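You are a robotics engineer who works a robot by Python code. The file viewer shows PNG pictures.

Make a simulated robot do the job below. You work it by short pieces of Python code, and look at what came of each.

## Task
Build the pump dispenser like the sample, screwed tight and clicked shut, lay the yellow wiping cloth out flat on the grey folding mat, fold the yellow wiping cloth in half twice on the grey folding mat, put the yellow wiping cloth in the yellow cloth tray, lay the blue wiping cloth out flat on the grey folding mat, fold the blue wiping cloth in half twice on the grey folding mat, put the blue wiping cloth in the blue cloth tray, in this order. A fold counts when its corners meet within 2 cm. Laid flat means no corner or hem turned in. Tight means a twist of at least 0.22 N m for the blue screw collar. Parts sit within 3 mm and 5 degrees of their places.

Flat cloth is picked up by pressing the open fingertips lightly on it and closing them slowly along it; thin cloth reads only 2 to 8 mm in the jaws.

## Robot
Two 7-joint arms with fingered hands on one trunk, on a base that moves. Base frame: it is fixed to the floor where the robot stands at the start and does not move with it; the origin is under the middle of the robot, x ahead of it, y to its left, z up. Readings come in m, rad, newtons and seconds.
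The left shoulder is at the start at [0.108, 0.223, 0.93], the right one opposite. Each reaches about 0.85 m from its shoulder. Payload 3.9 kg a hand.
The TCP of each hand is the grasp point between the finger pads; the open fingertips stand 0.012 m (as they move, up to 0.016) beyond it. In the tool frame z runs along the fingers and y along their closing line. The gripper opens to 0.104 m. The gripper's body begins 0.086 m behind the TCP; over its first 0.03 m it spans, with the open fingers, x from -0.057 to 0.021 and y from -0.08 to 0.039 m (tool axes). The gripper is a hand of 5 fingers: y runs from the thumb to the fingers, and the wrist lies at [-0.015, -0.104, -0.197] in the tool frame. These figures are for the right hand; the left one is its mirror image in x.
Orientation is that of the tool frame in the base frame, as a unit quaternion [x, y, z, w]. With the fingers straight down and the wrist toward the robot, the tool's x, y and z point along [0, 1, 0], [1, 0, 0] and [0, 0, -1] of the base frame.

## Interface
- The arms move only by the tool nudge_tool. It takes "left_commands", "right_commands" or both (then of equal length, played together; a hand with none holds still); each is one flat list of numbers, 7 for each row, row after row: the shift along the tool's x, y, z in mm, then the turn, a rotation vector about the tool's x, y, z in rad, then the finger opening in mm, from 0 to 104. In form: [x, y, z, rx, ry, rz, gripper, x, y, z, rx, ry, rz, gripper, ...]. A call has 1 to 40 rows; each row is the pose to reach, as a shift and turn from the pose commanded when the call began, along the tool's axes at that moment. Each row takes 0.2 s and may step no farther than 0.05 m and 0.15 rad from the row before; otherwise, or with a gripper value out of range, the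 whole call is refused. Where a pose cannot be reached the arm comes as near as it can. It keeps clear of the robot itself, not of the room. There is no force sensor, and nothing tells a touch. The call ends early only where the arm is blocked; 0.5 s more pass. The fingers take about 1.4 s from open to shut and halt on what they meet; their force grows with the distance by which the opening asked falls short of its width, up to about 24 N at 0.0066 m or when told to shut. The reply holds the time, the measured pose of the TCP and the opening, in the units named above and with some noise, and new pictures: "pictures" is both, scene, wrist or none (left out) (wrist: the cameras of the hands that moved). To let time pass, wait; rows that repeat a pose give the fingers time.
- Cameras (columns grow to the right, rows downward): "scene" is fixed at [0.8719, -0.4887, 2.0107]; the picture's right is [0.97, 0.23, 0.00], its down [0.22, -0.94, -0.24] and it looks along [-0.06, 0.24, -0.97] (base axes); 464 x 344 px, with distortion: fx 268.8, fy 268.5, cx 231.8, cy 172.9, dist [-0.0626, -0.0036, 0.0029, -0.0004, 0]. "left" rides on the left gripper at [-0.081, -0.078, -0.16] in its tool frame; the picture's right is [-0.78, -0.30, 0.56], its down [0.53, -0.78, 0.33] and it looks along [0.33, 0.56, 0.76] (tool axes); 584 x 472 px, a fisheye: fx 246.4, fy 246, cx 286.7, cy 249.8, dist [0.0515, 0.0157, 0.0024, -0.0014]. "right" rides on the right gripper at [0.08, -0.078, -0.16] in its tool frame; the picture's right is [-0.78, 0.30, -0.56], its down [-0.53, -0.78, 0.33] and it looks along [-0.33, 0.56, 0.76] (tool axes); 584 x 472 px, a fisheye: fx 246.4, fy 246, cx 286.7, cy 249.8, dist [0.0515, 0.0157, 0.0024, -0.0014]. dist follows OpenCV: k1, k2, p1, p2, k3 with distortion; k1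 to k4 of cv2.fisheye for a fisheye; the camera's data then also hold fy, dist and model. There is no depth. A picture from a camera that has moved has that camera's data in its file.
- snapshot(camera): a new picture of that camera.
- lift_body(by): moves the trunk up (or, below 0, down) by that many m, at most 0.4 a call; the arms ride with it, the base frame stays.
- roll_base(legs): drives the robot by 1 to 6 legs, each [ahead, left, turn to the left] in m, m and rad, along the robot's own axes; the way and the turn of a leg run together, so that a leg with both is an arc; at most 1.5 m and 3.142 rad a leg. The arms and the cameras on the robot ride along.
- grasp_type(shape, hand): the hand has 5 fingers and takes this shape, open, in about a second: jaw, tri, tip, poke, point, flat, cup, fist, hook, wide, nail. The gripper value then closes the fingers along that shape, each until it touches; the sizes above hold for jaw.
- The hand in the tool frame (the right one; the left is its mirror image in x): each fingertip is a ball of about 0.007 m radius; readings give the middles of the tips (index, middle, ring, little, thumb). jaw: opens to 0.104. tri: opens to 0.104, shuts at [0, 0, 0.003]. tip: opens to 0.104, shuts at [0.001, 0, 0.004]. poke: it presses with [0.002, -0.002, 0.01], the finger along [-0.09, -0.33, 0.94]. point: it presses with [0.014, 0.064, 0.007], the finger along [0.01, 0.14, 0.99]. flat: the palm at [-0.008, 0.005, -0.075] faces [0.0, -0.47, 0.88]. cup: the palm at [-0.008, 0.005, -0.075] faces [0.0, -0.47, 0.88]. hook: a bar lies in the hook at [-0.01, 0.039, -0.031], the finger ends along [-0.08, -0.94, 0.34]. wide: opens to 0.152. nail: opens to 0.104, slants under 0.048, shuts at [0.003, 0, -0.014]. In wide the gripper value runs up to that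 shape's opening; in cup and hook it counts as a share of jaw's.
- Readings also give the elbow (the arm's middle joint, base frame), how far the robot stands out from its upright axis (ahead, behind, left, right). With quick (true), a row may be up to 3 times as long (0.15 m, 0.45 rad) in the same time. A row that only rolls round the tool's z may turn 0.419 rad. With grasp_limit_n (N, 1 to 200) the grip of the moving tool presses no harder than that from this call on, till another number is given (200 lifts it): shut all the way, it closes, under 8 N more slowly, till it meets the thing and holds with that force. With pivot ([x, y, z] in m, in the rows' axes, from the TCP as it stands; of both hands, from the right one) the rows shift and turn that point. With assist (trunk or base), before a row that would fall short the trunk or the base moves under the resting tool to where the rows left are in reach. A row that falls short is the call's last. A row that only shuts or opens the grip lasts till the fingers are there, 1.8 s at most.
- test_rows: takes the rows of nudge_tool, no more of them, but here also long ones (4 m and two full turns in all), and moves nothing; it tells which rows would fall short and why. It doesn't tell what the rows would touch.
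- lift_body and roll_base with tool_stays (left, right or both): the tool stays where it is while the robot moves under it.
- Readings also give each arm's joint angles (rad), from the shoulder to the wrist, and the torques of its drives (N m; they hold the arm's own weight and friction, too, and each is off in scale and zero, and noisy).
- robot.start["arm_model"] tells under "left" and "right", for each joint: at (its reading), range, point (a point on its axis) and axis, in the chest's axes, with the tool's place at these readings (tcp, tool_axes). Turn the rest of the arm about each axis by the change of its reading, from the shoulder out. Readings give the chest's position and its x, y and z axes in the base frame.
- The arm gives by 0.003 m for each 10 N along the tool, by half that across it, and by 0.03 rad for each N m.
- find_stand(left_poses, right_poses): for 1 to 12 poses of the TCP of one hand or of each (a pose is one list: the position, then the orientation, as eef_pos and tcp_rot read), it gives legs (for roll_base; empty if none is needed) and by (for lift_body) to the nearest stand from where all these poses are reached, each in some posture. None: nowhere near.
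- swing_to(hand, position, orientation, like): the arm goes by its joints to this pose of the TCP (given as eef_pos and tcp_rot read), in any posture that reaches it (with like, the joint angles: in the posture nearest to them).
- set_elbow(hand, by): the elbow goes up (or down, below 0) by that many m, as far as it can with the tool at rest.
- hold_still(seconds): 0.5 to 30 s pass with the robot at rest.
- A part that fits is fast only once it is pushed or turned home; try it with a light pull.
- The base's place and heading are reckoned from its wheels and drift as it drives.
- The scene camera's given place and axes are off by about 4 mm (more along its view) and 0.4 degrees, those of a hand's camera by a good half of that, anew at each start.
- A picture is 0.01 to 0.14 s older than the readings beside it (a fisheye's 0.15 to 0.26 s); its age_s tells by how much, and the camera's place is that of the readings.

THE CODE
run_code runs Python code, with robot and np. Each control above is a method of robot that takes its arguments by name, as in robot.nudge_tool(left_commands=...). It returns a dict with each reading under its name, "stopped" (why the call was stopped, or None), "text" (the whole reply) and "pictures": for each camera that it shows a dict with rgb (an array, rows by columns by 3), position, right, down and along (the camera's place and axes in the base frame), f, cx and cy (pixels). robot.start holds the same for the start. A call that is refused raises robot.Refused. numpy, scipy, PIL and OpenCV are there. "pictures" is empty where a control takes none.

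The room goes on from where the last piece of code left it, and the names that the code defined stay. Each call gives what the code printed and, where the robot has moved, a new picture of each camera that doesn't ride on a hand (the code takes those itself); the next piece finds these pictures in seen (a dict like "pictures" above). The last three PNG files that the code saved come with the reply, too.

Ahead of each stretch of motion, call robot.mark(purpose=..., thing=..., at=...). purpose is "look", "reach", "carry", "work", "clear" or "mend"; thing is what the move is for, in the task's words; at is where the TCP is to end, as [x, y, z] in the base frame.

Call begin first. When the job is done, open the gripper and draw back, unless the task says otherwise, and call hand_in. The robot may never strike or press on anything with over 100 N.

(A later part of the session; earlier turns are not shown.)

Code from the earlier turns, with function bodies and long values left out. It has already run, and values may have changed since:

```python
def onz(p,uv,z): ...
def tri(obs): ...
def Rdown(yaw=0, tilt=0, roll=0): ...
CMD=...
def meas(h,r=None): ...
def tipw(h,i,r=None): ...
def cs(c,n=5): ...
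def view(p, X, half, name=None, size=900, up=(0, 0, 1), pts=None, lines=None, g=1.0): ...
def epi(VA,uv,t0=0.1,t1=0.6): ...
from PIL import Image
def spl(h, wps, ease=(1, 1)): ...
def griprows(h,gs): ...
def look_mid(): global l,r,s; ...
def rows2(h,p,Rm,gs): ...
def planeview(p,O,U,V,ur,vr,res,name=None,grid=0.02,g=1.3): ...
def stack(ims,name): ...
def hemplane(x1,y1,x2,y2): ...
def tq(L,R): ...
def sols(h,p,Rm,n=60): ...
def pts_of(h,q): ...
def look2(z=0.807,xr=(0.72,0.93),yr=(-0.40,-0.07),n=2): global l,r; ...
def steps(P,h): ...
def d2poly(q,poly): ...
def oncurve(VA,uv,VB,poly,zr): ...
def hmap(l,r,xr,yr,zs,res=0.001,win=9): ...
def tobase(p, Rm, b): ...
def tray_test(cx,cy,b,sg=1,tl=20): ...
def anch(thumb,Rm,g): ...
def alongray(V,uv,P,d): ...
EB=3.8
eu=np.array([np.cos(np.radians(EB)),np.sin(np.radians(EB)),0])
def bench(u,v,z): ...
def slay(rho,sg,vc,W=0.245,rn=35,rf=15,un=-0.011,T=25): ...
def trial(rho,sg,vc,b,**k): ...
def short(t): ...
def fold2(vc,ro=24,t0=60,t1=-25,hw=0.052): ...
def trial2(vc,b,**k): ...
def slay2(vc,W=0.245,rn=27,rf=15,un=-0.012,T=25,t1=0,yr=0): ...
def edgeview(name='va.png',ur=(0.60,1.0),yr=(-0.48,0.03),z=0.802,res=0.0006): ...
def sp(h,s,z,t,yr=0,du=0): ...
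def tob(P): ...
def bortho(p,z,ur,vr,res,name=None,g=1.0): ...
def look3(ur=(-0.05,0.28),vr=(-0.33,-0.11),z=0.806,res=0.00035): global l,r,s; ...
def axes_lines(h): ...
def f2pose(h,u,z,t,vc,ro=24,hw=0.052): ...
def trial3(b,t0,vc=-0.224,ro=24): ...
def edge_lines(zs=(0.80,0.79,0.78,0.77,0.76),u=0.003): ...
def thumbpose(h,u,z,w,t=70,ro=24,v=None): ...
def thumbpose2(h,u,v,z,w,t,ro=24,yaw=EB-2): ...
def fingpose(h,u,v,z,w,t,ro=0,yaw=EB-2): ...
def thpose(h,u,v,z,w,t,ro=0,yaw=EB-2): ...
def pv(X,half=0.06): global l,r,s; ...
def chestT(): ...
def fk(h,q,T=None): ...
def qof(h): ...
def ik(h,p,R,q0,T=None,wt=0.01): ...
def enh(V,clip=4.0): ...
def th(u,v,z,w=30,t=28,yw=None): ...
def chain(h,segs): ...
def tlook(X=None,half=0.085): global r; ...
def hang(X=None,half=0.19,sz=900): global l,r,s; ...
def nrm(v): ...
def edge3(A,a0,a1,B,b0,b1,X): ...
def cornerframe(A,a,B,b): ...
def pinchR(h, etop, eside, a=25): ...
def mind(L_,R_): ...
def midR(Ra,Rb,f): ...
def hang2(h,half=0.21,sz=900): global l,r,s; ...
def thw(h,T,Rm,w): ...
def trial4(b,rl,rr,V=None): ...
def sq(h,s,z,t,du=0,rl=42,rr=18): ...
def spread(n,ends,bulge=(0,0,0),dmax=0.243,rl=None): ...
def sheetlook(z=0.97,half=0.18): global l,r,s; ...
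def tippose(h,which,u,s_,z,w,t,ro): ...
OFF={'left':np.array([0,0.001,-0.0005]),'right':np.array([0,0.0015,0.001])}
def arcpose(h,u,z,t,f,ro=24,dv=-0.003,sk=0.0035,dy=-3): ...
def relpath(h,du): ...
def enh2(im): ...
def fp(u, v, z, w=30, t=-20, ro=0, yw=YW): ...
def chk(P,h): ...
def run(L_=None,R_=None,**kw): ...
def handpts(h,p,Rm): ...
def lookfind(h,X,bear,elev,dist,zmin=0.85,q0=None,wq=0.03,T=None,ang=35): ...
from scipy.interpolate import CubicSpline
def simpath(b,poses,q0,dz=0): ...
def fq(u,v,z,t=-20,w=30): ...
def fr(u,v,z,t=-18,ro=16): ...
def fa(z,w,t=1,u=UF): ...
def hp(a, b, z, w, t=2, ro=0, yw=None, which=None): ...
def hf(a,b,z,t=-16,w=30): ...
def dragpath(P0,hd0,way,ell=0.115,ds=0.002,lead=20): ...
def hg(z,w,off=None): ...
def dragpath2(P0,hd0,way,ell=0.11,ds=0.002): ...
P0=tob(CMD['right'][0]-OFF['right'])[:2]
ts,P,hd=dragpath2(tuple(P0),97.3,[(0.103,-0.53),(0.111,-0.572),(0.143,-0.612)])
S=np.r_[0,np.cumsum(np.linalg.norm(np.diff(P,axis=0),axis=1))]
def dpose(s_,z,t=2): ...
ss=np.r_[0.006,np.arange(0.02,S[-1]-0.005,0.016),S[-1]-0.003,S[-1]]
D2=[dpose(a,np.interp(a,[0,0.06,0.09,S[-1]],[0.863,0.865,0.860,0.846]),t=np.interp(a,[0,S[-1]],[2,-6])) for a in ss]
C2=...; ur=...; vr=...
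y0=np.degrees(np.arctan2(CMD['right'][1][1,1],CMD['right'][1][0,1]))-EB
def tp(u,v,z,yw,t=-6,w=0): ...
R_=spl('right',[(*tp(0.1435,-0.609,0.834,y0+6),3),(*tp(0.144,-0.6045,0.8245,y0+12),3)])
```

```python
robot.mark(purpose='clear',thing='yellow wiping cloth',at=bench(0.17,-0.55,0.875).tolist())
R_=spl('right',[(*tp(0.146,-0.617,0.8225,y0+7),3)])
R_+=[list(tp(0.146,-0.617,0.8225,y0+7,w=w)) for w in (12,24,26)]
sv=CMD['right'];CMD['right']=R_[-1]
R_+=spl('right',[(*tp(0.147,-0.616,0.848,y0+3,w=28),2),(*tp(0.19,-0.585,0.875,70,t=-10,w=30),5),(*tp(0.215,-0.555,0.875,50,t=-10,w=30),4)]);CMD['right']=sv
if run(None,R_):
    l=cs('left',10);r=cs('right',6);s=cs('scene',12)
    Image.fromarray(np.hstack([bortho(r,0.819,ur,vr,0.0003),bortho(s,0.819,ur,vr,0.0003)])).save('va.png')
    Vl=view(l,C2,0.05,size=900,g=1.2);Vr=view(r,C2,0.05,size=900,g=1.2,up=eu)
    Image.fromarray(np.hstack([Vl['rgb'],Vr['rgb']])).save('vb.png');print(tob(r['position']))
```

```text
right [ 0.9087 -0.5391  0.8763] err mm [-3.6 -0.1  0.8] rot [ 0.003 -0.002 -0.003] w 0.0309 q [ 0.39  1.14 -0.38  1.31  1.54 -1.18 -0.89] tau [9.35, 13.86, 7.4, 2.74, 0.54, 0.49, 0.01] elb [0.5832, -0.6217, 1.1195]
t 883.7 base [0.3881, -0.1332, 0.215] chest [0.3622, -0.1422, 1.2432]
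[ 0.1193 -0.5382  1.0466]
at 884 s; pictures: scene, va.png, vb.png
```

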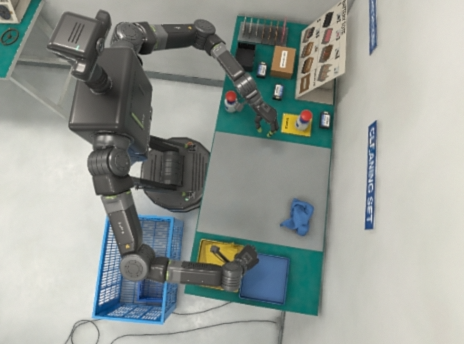

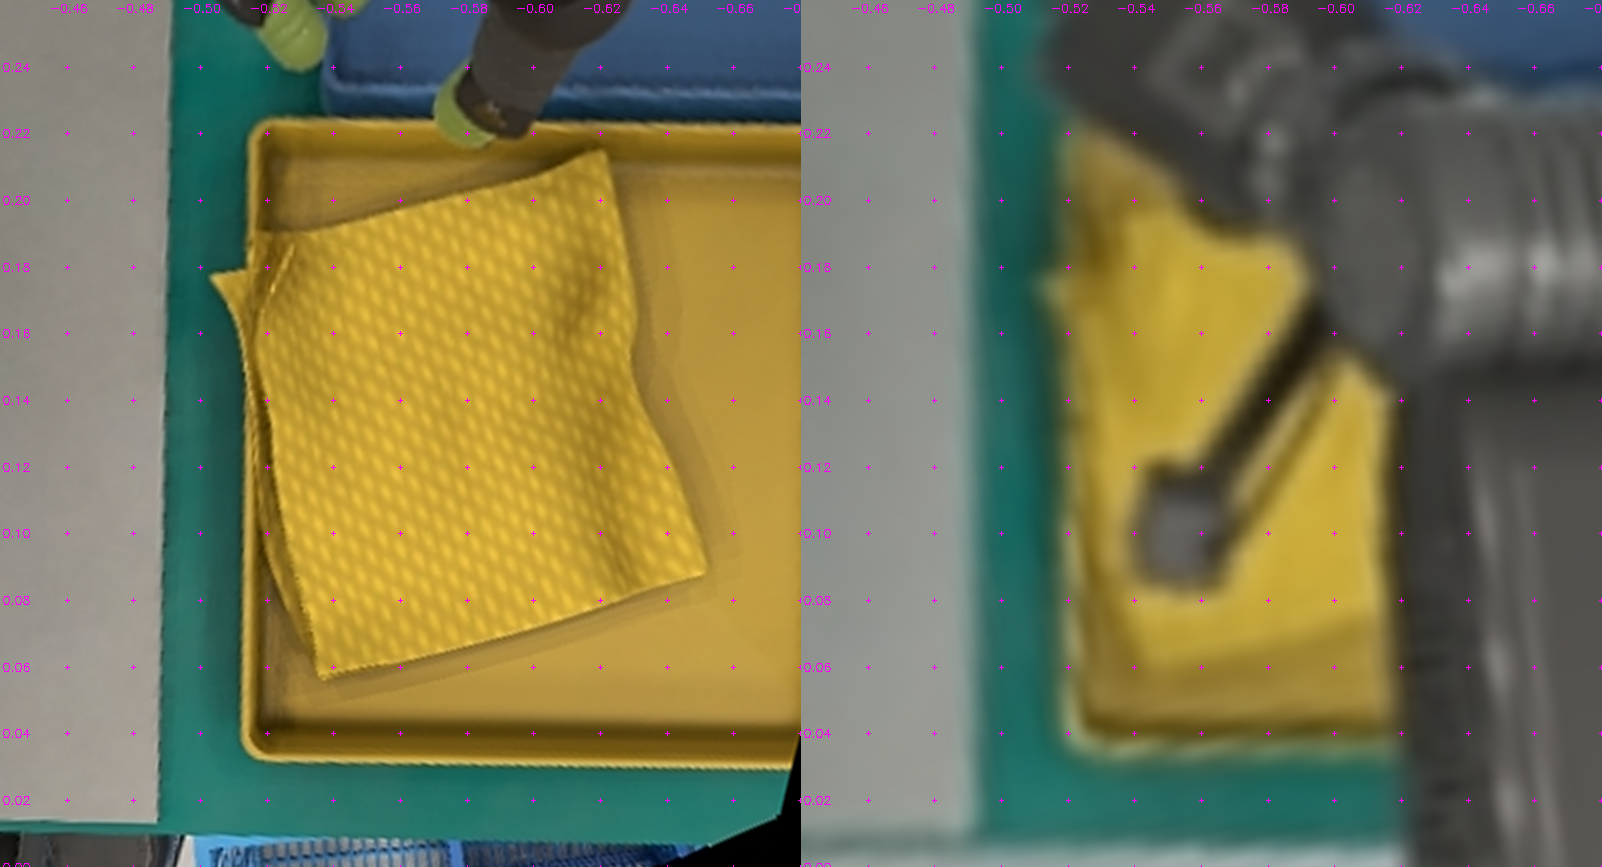

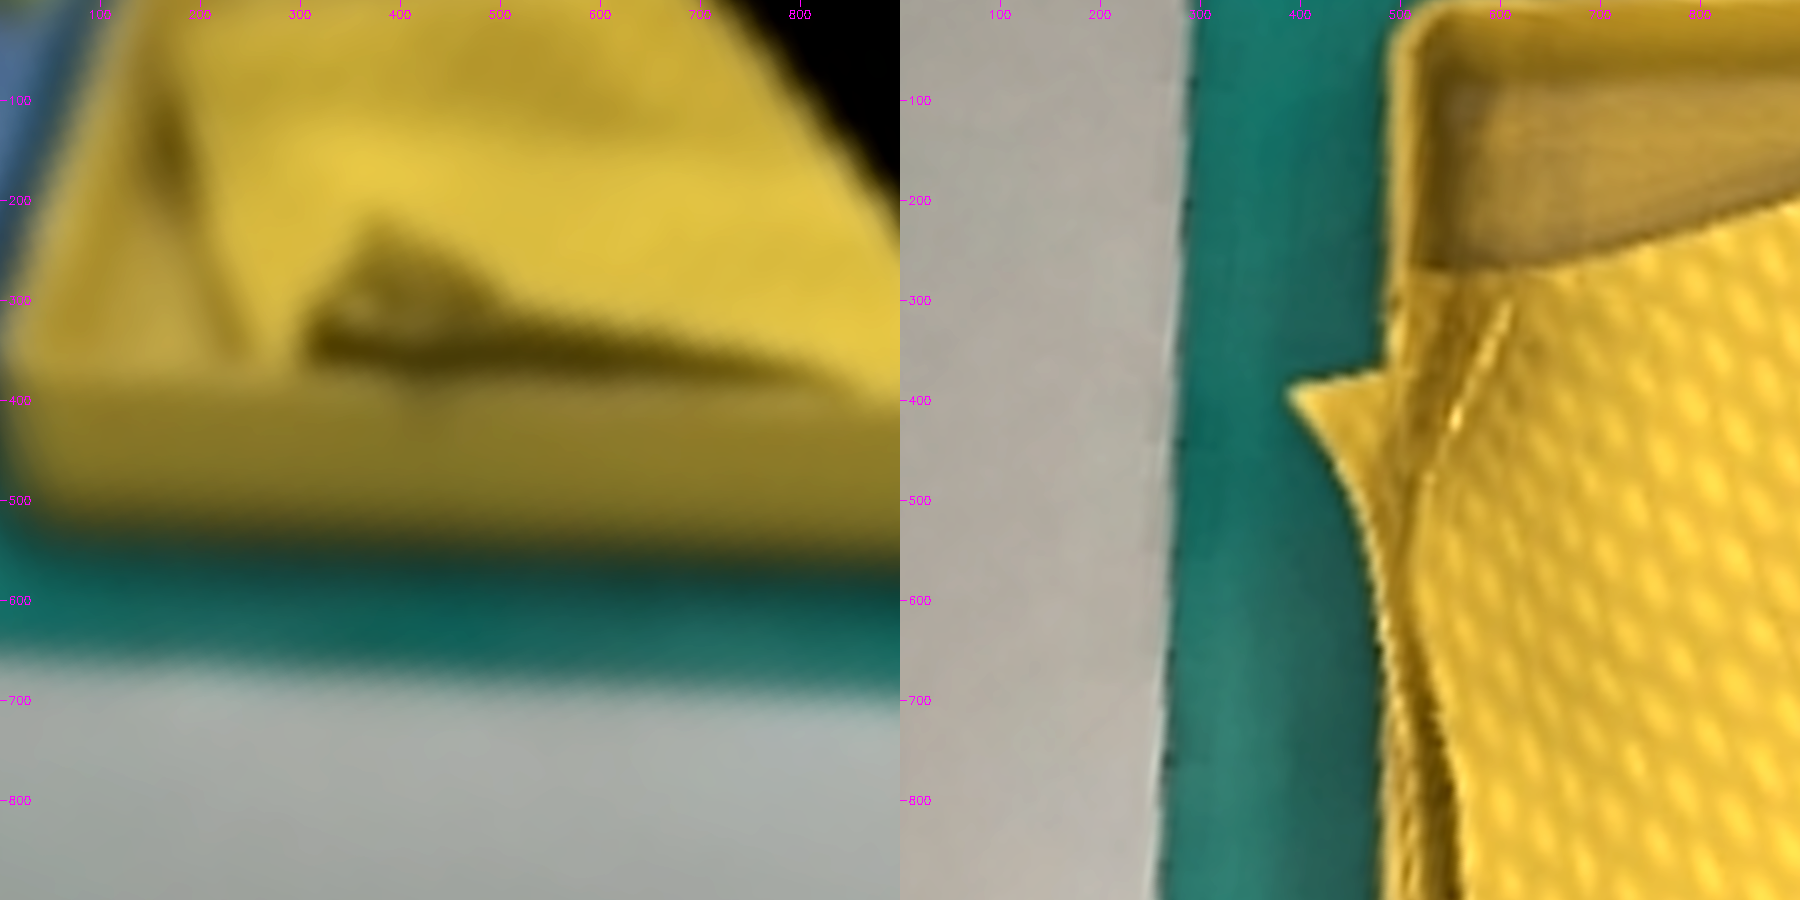

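```python
robot.mark(purpose='mend',thing='yellow wiping cloth',at=bench(0.16,-0.565,0.822).tolist())
def ft(u,v,z,yw,t=-14,w=30,x=-0.0025,ro=0):
    Rm=Rdown(EB+yw,t,ro);return [bench(u,v,z)-Rm@[x,(w/2000+0.007),0.004]+OFF['right'],Rm,w]
def rot2(q_,c,a):
    a=np.radians(a);d=np.array(q_)-c;return np.array(c)+[d[0]*np.cos(a)-d[1]*np.sin(a),d[0]*np.sin(a)+d[1]*np.cos(a)]
F0=np.array([0.168,-0.565]);R0=np.array([0.095,-0.595]);ZT=0.8122
R_=spl('right',[(*ft(0.176,-0.562,0.845,54,t=-13),3),(*ft(*F0,0.821,56),2),(*ft(*F0,ZT,56),2)])
R_+=[ft(*(rot2(F0,R0,13*f)+[-0.003*f,0.002*f]),ZT,56+13*f) for f in (0,0.15,0.4,0.65,0.9,1,1)]
F1=rot2(F0,R0,13)+[-0.003,0.002]
R_+=[ft(*F1,0.822,69),ft(*F1,0.84,69)]
sv=CMD['right'];CMD['right']=R_[-1]
R_+=spl('right',[(*ft(0.20,-0.535,0.865,64,t=-12),3)],ease=(0,1));CMD['right']=sv
def tlk():
    global l,r,s,Vl,Vr
    l=cs('left',10);r=cs('right',6);s=cs('scene',8)
    Image.fromarray(np.hstack([bortho(r,0.819,(0.0,0.26),(-0.72,-0.47),0.0003),bortho(s,0.819,(0.0,0.26),(-0.72,-0.47),0.0003)])).save('va.png')
    Vl=view(l,C2,0.05,size=900,g=1.2);Vr=view(r,C2,0.05,size=900,g=1.2,up=eu)
    Image.fromarray(np.hstack([Vl['rgb'],Vr['rgb']])).save('vb.png');print(tob(r['position']))
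if run(None,R_): tlk()
```

```text
right [ 0.8856 -0.538   0.8746] err mm [-0.3  0.3  0.6] rot [0.005 0.001 0.001] w 0.0297 q [ 0.35  1.16 -0.37  1.35  1.59 -1.28 -1.1 ] tau [9.76, 13.33, 6.73, 2.45, 0.42, 0.19, 0.1] elb [0.5762, -0.628, 1.1205]
t 887.8 base [0.3881, -0.1332, 0.215] chest [0.3623, -0.1421, 1.2432]
[ 0.0946 -0.555   1.0467]
at 888 s; pictures: scene, va.png, vb.png
```

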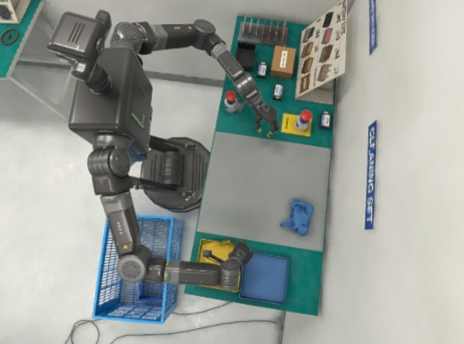

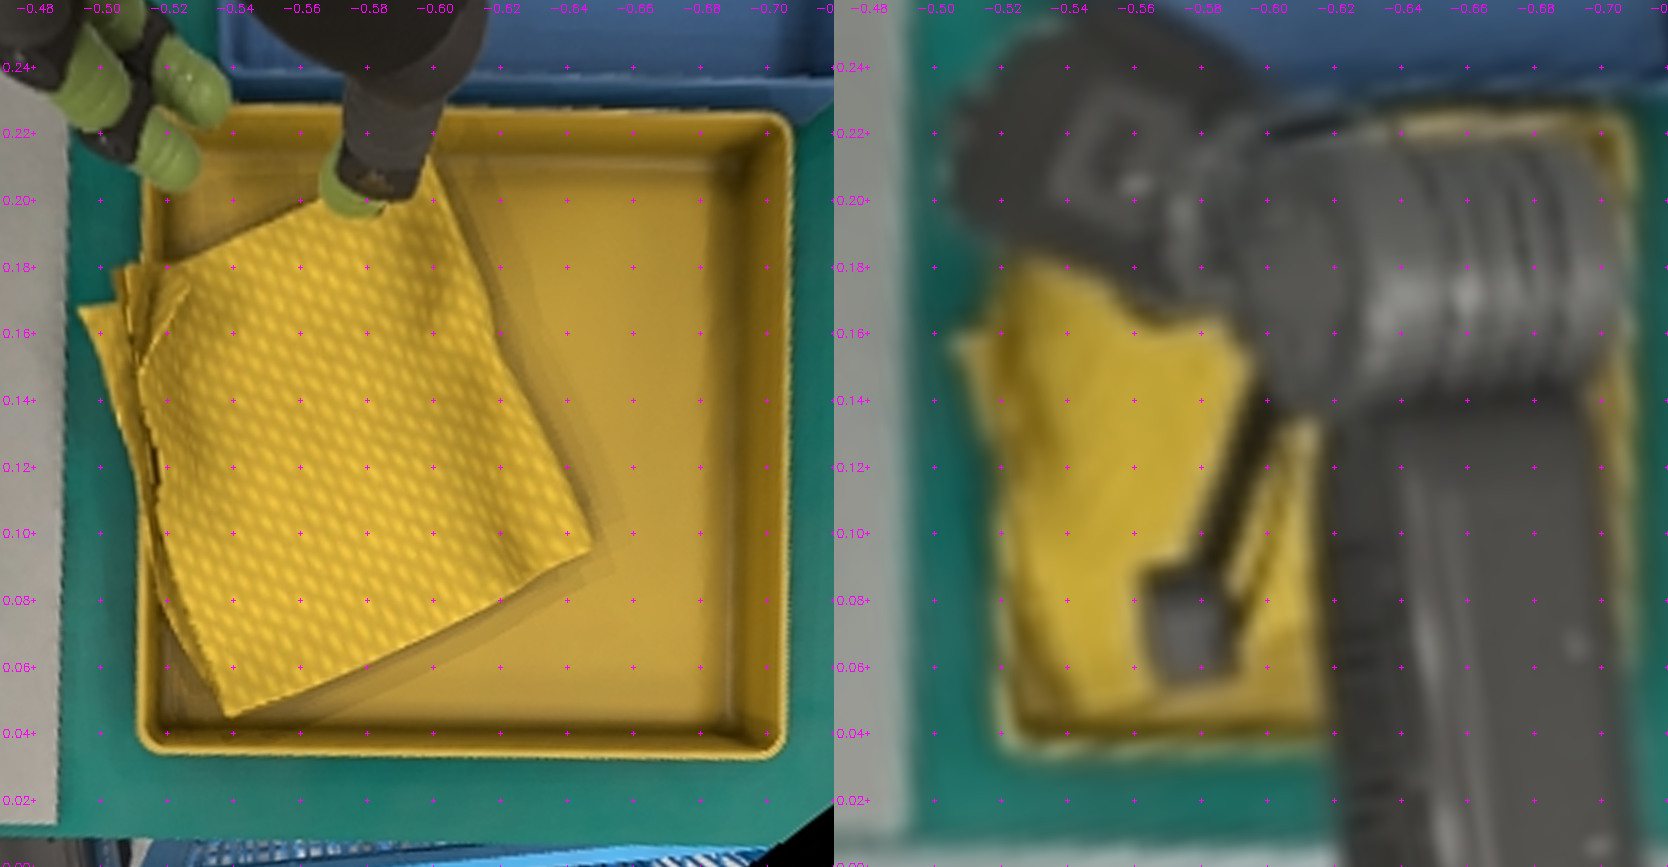

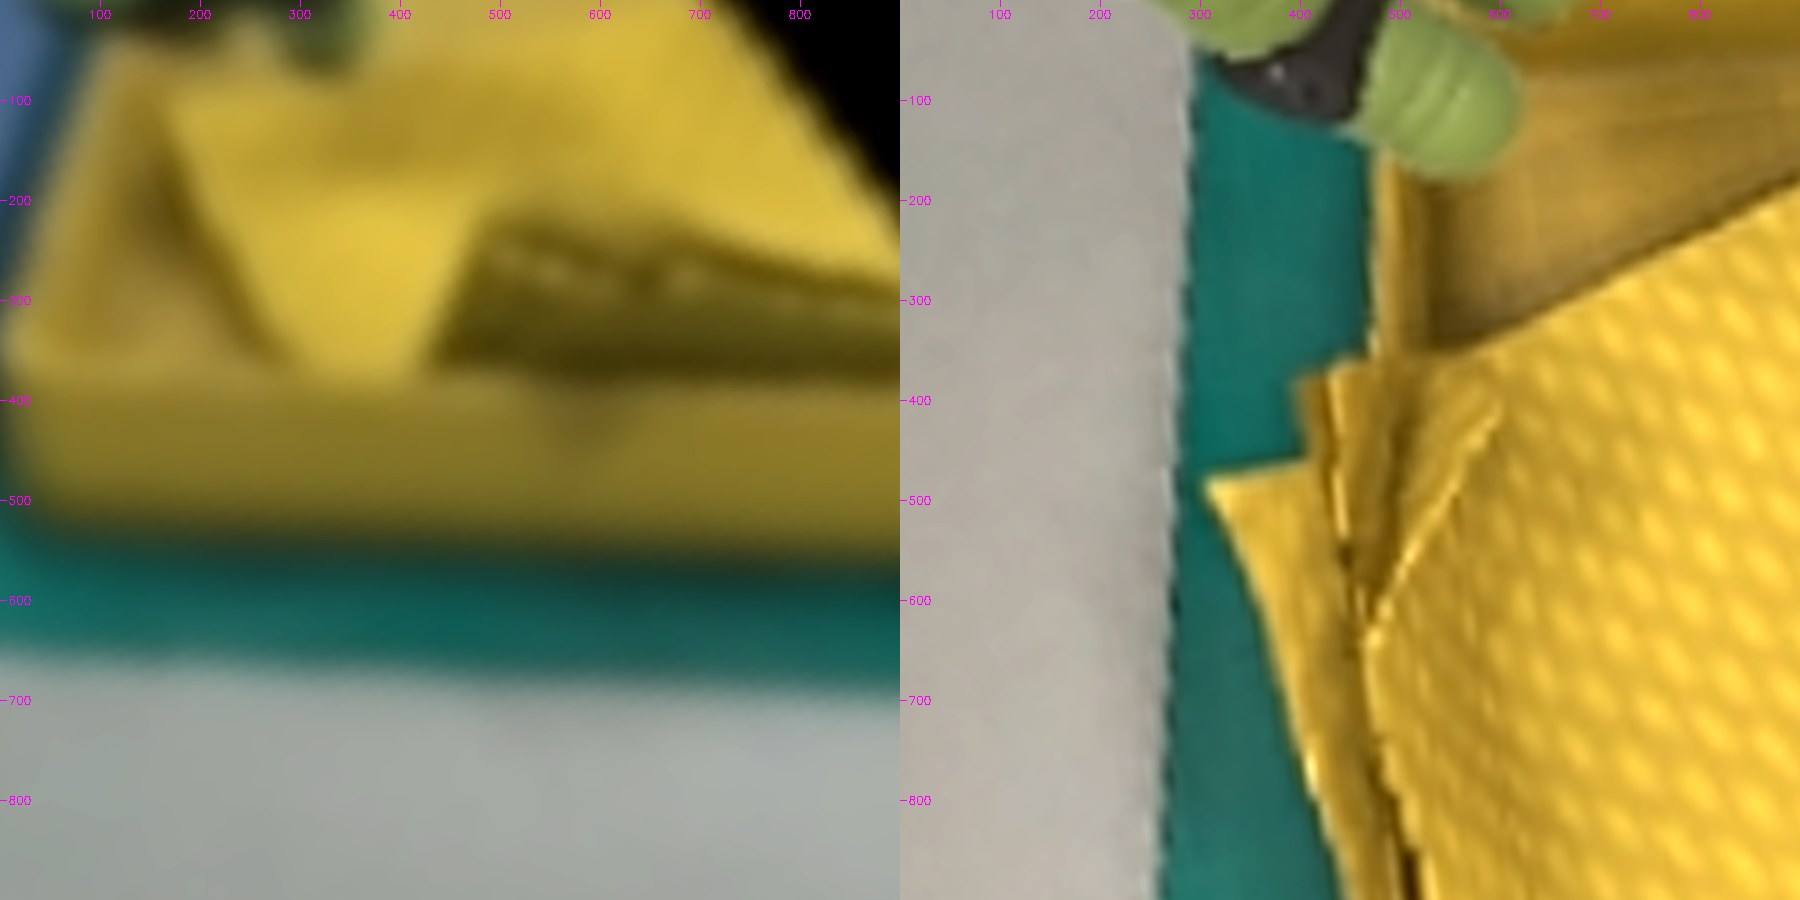

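```python
def fm(u,v,z,t=-16): return ft(u,v,z,72,t=t,x=-0.011)
R_=spl('right',[(*fm(0.180,-0.553,0.858),3),(*fm(0.174,-0.552,0.839),2),(*fm(0.170,-0.533,0.836),3),(*fm(0.167,-0.514,0.8345),3),(*fm(0.1645,-0.501,0.828),3),(*fm(0.164,-0.4975,0.8175),3)])
if run(None,R_):
    tlk();print([tob(tipw('right',i)).round(4) for i in (0,1,4)])
```

```text
right [ 0.8401 -0.5002  0.8282] err mm [-1.9  1.6  0.3] rot [-0.003 -0.005 -0.005] w 0.0297 q [ 0.22  1.16 -0.42  1.53  1.49 -1.19 -1.07] tau [8.05, 13.05, 7.06, 2.68, 0.36, 0.31, 0.09] elb [0.5588, -0.6288, 1.1116]
t 891.5 base [0.3881, -0.1332, 0.215] chest [0.3619, -0.1421, 1.2431]
[ 0.0579 -0.5158  1.0039]
[array([ 0.1436, -0.4898,  0.8186]), array([ 0.1597, -0.4946,  0.8181]), array([ 0.1394, -0.5325,  0.8312])]
at 891 s; pictures: scene, va.png, vb.png
```

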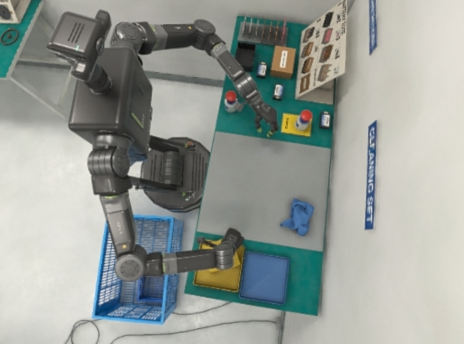

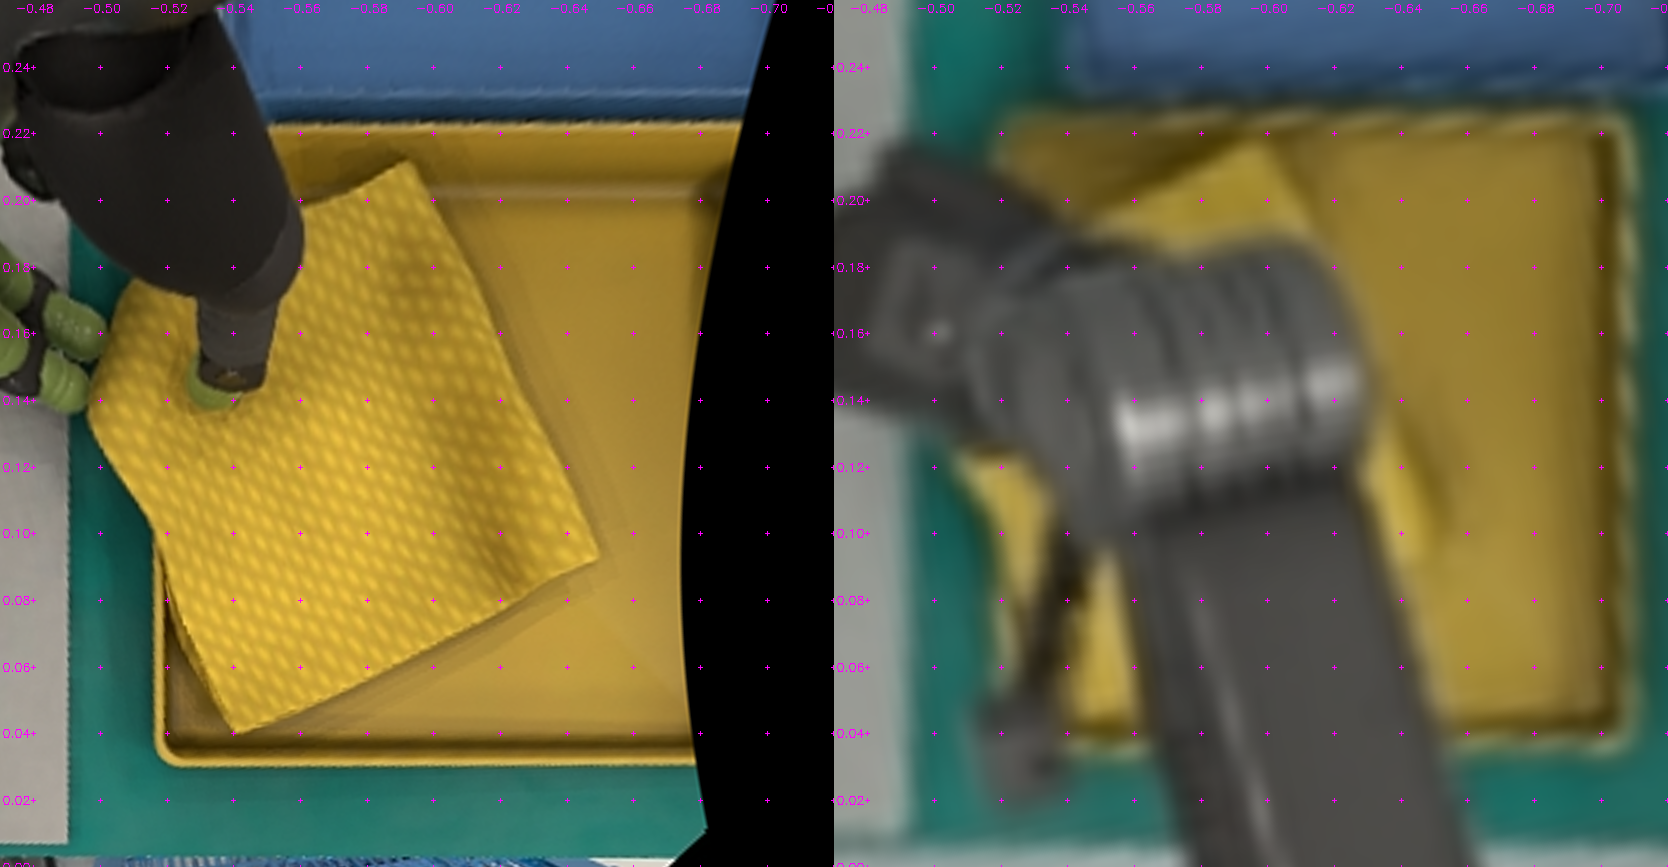

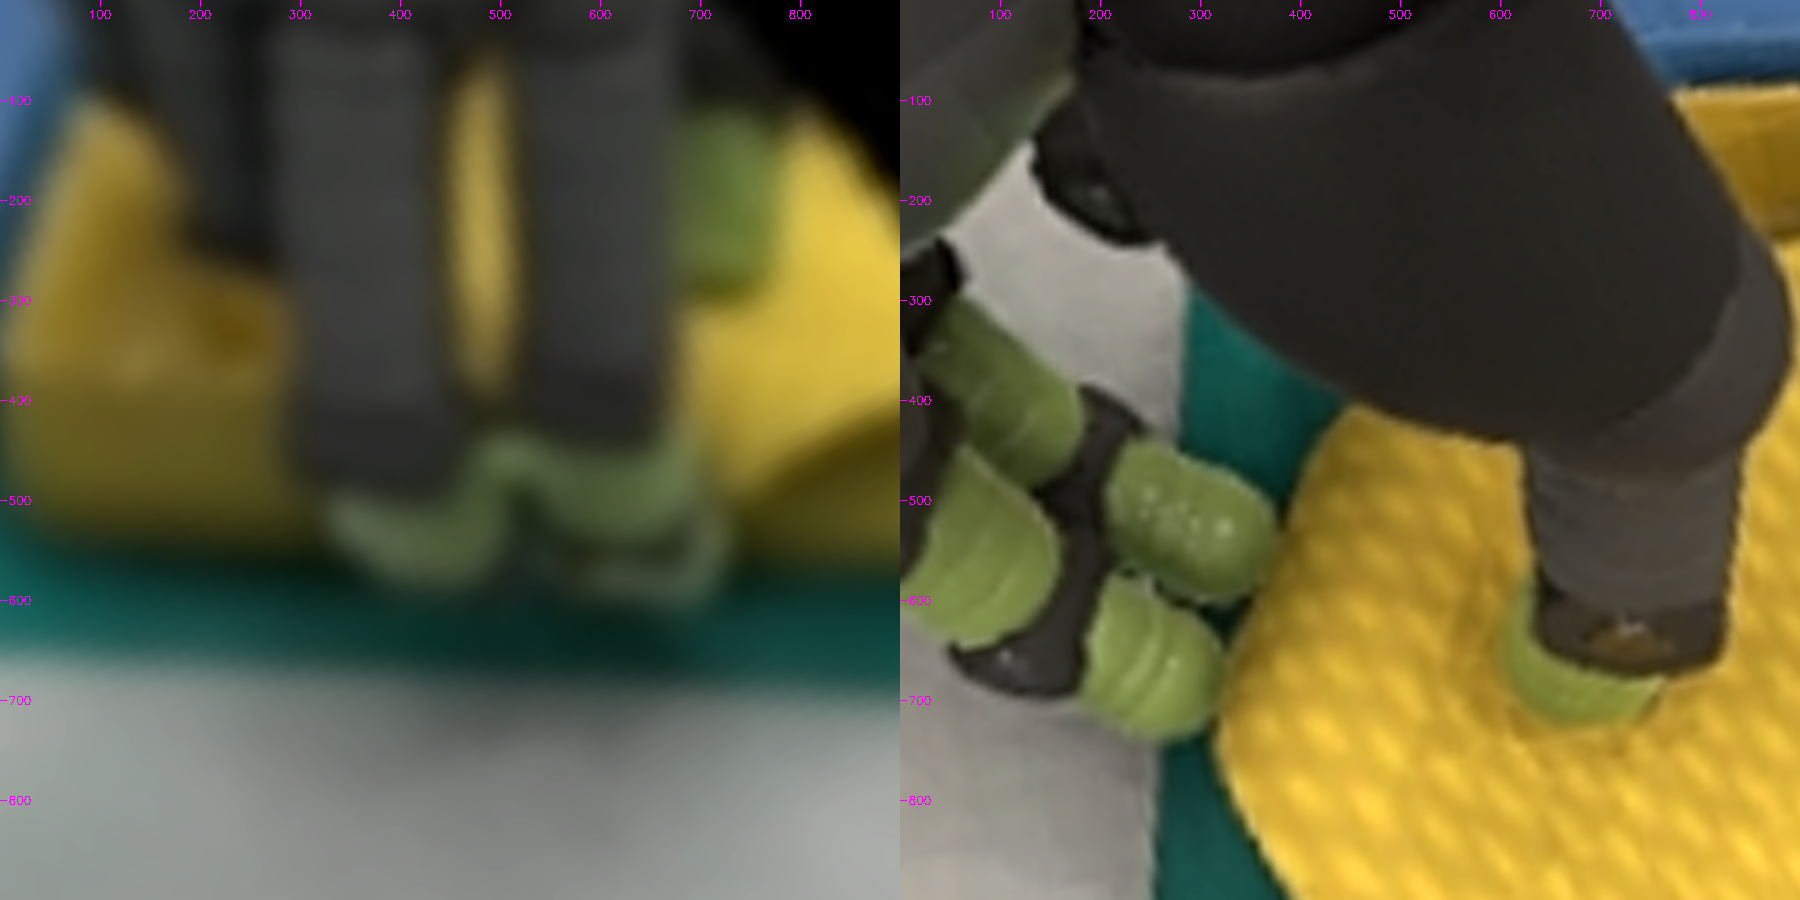

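```python
R_=spl('right',[(*fm(0.165,-0.484,0.823),2),(*fm(0.172,-0.481,0.85),2),(*ft(0.205,-0.535,0.872,64,t=-12),4)])
if run(None,R_): tlk()
```

```text
right [ 0.8886 -0.5388  0.8827] err mm [-2.3 -0.9  1.7] rot [0.005 0.001 0.001] w 0.0297 q [ 0.38  1.15 -0.36  1.34  1.57 -1.31 -1.1 ] tau [9.71, 12.99, 6.73, 2.71, 0.43, 0.25, 0.09] elb [0.578, -0.6249, 1.1189]
t 893.4 base [0.3881, -0.1332, 0.215] chest [0.3623, -0.1424, 1.2431]
[ 0.0992 -0.5557  1.0538]
at 893 s; pictures: scene, va.png, vb.png
```

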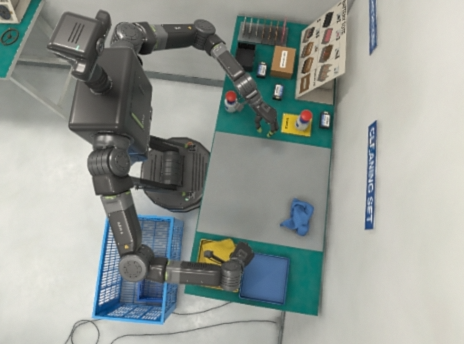

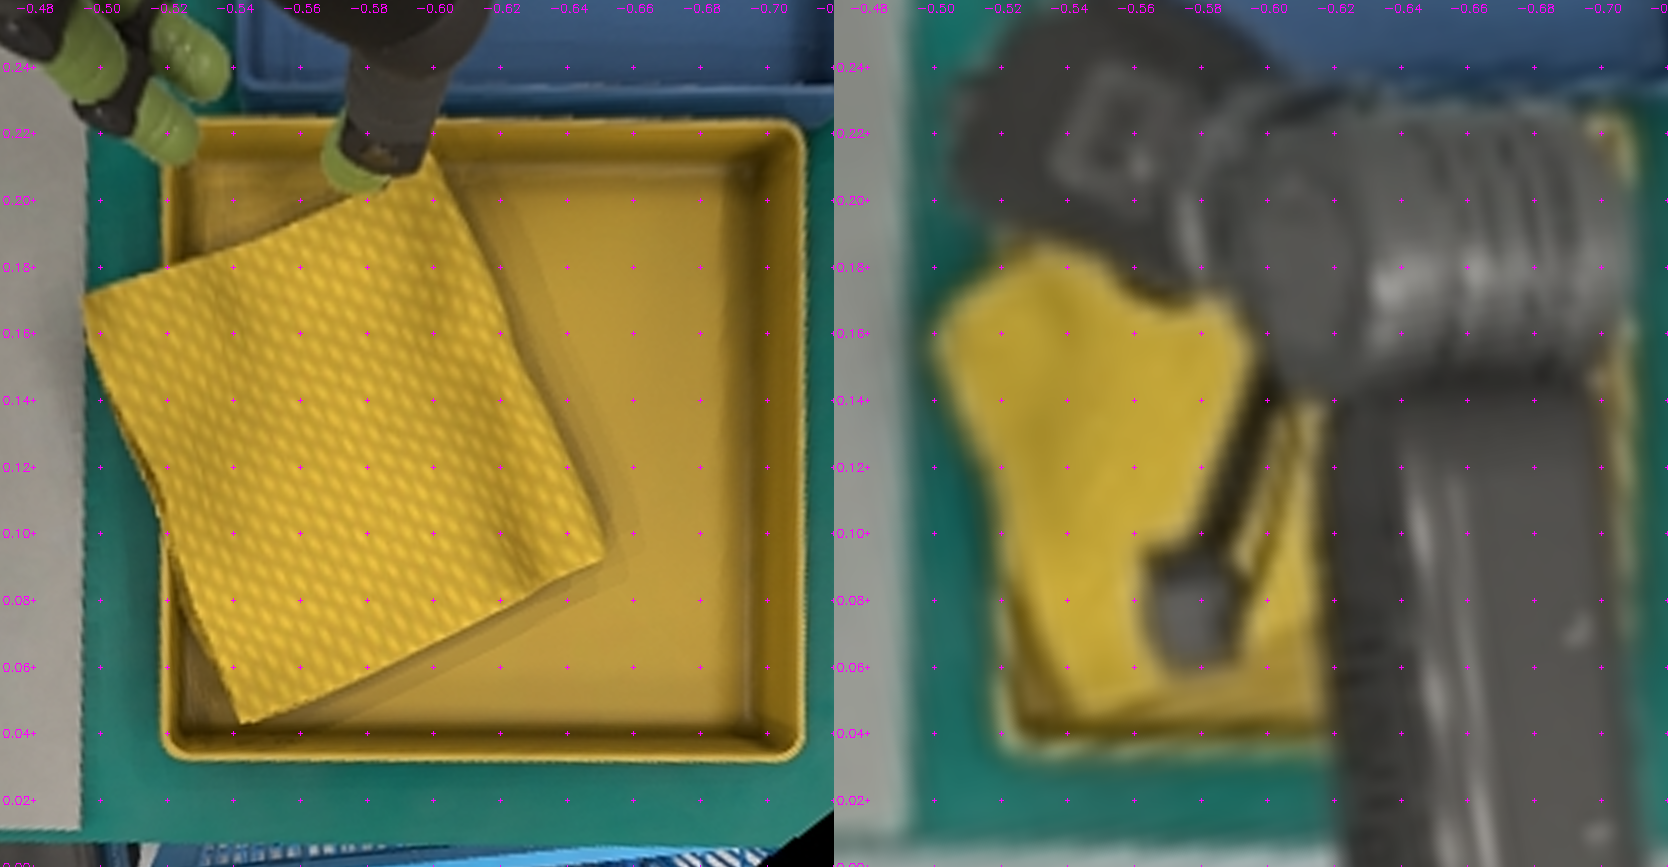

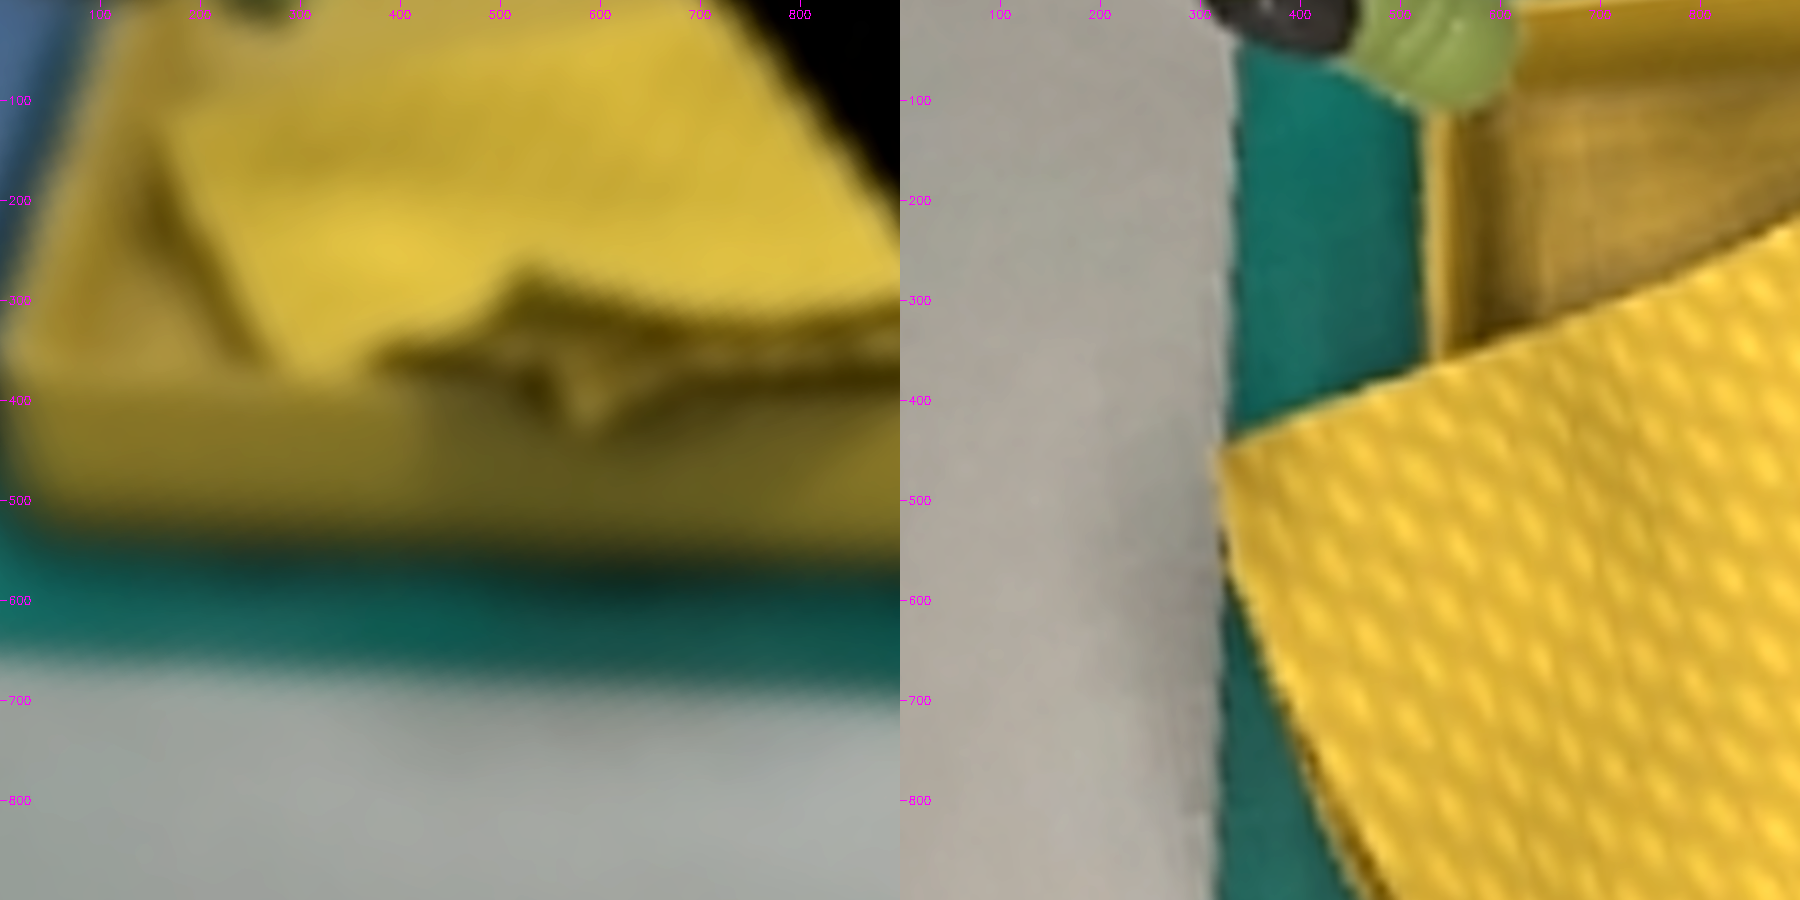

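```python
robot.mark(purpose='carry',thing='yellow wiping cloth',at=bench(0.125,-0.64,0.817).tolist())
F0=np.array([0.134,-0.580]);F1=np.array([0.130,-0.626])
R_=spl('right',[(*ft(0.15,-0.572,0.852,72,t=-5),4),(*ft(*F0,0.822,76,t=0),3),(*ft(*F0,ZT-0.0003,76,t=0),2)])
R_+=[ft(*(F0+(F1-F0)*min(1,f*1.06)),ZT-0.0003,76-26*f,t=0) for f in (0,0.06,0.2,0.36,0.52,0.68,0.84,0.96,1,1)]
R_+=[ft(*F1,0.822,50,t=0),ft(*F1,0.84,50,t=0)]
sv=CMD['right'];CMD['right']=R_[-1]
R_+=spl('right',[(*ft(0.17,-0.60,0.872,52,t=-6),3),(*ft(0.235,-0.555,0.88,56,t=-10),3)],ease=(0,1));CMD['right']=sv
C2=bench(0.185,-0.555,0.81)
if run(None,R_): tlk()
```

```text
right [ 0.9194 -0.5542  0.8868] err mm [-0.2  0.4 -1.5] rot [-0.002 -0.001 -0.003] w 0.0285 q [ 0.49  1.13 -0.42  1.21  1.57 -1.28 -1.05] tau [9.85, 13.35, 7.08, 2.94, 0.58, 0.39, 0.04] elb [0.5934, -0.6188, 1.1213]
t 899.3 base [0.3881, -0.1332, 0.215] chest [0.3624, -0.142, 1.2436]
[ 0.1248 -0.5629  1.0588]
at 899 s; pictures: scene, va.png, vb.png
```

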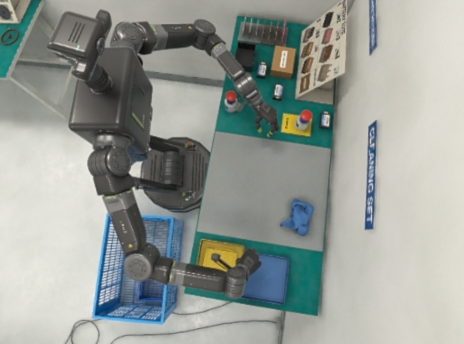

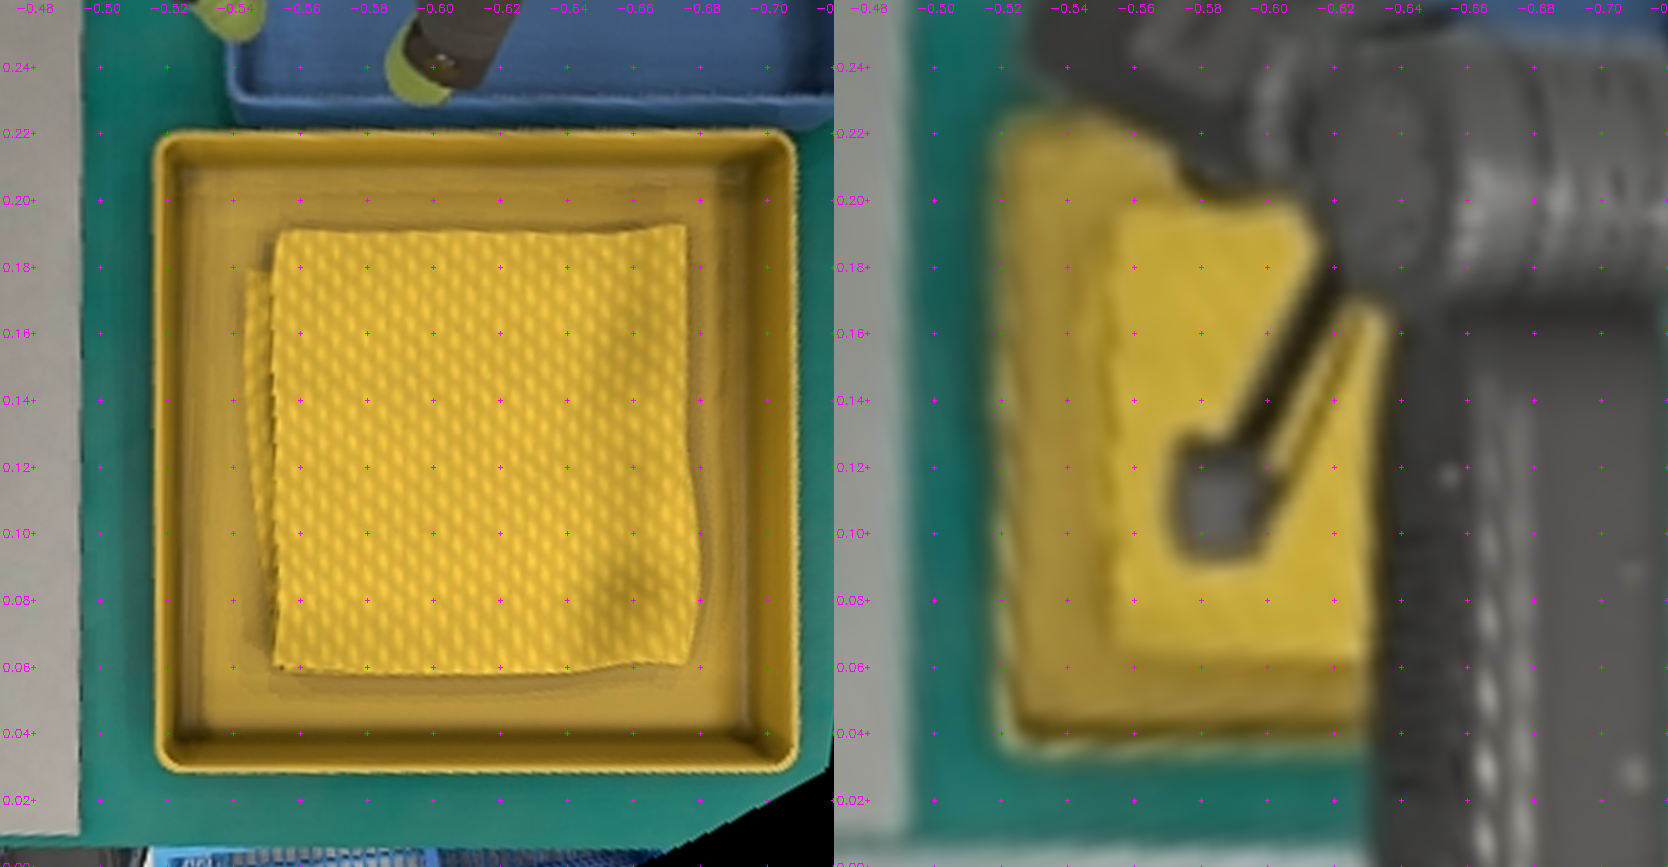

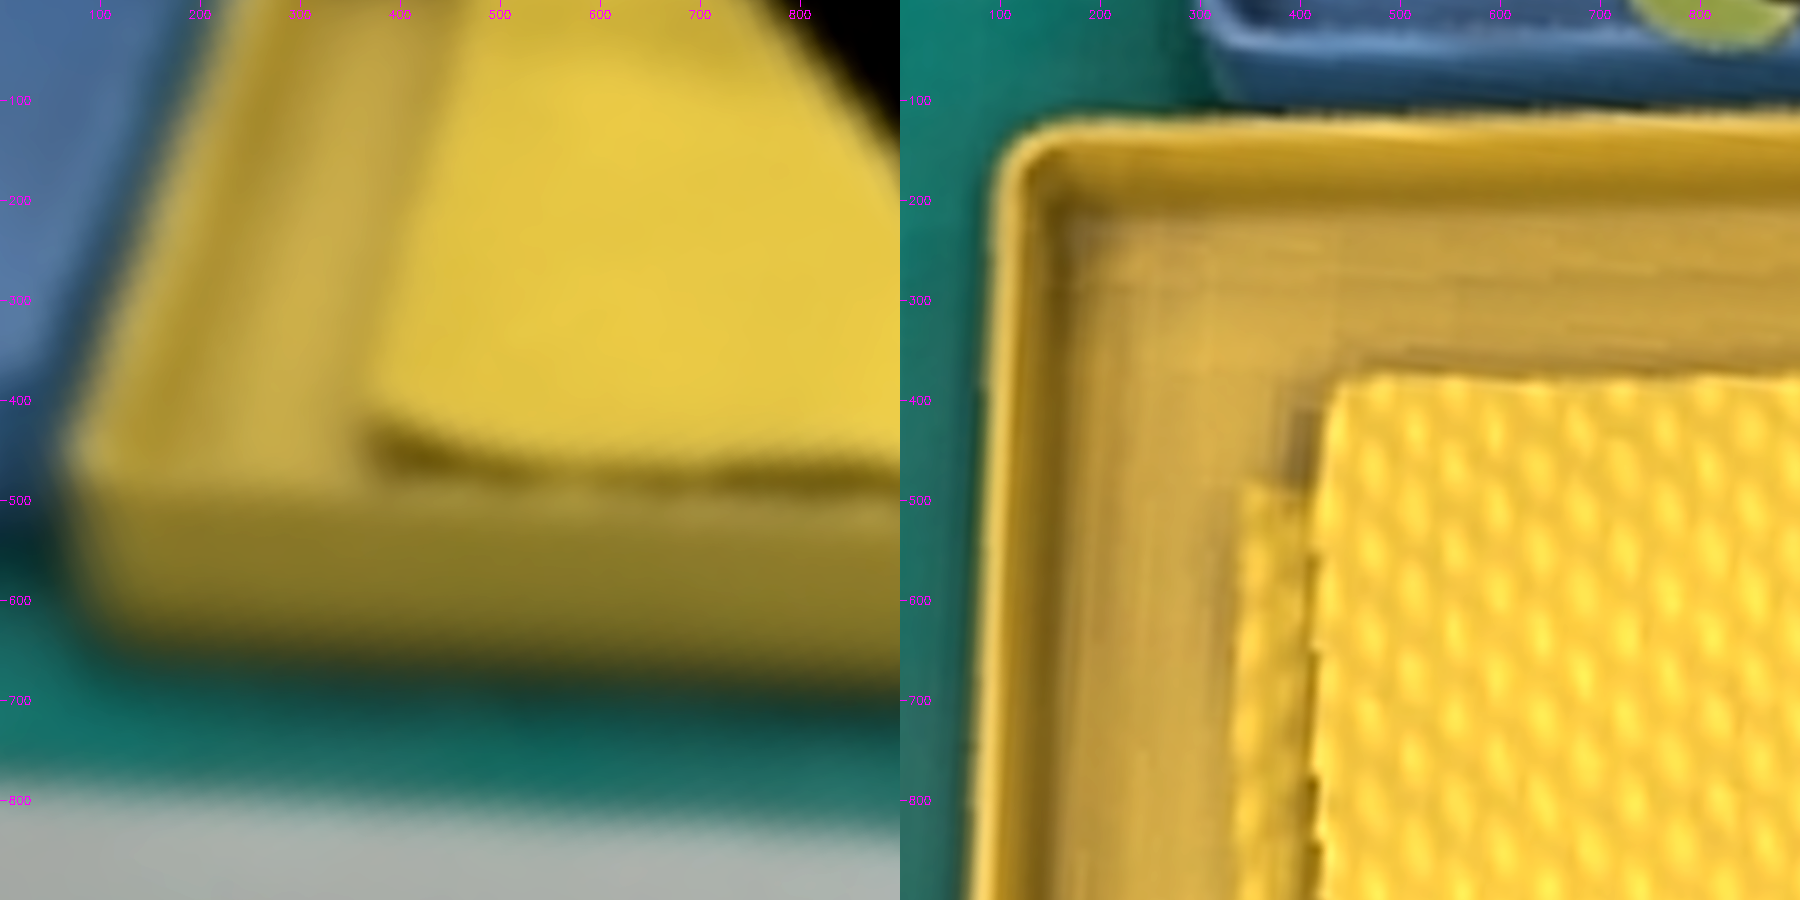

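```python
X,res=tri([(Vl,(365,408)),(Vr,(440,380))]);print(np.round(tob(X),4),res)
X2,res=tri([(Vl,(85,462)),(Vr,(118,140))]);print('rim corner',np.round(tob(X2),4),res)
print('bottom',tob(onz(Vr,(342,482),0.8055)).round(4),'top',[tob(onz(Vr,(440,380),z)).round(4) for z in (0.812,0.816,0.82)])
print([tob(onz(Vl,(365,408),z)).round(4) for z in (0.812,0.816,0.82)], 'rim edge by left',[tob(onz(Vl,(450,495),z)).round(4) for z in (0.819,0.822,0.825)],'foot',tob(onz(Vl,(450,668),0.801)).round(4))
print('rim edge by right',[tob(onz(Vr,(88,400),z)).round(4) for z in (0.819,0.822,0.825)])
```

```text
[ 0.1931 -0.5541  0.8149] [array([11.4,  3.4]), array([  0.1, -12. ])]
rim corner [ 0.218  -0.5194  0.8249] [array([14.6,  5.9]), array([ -0.1, -15.3])]
bottom [ 0.1825 -0.5427  0.8055] top [array([ 0.1925, -0.554 ,  0.812 ]), array([ 0.1914, -0.5541,  0.816 ]), array([ 0.1903, -0.5542,  0.82  ])]
[array([ 0.1951, -0.5602,  0.812 ]), array([ 0.1942, -0.5526,  0.816 ]), array([ 0.1932, -0.545 ,  0.82  ])] rim edge by left [array([ 0.1821, -0.5282,  0.819 ]), array([ 0.1815, -0.5227,  0.822 ]), array([ 0.1809, -0.5172,  0.825 ])] foot [ 0.1815 -0.5227  0.801 ]
rim edge by right [array([ 0.1887, -0.5161,  0.819 ]), array([ 0.1879, -0.5167,  0.822 ]), array([ 0.1871, -0.5173,  0.825 ])]
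at 899 s; pictures: none, as the robot has not moved
```

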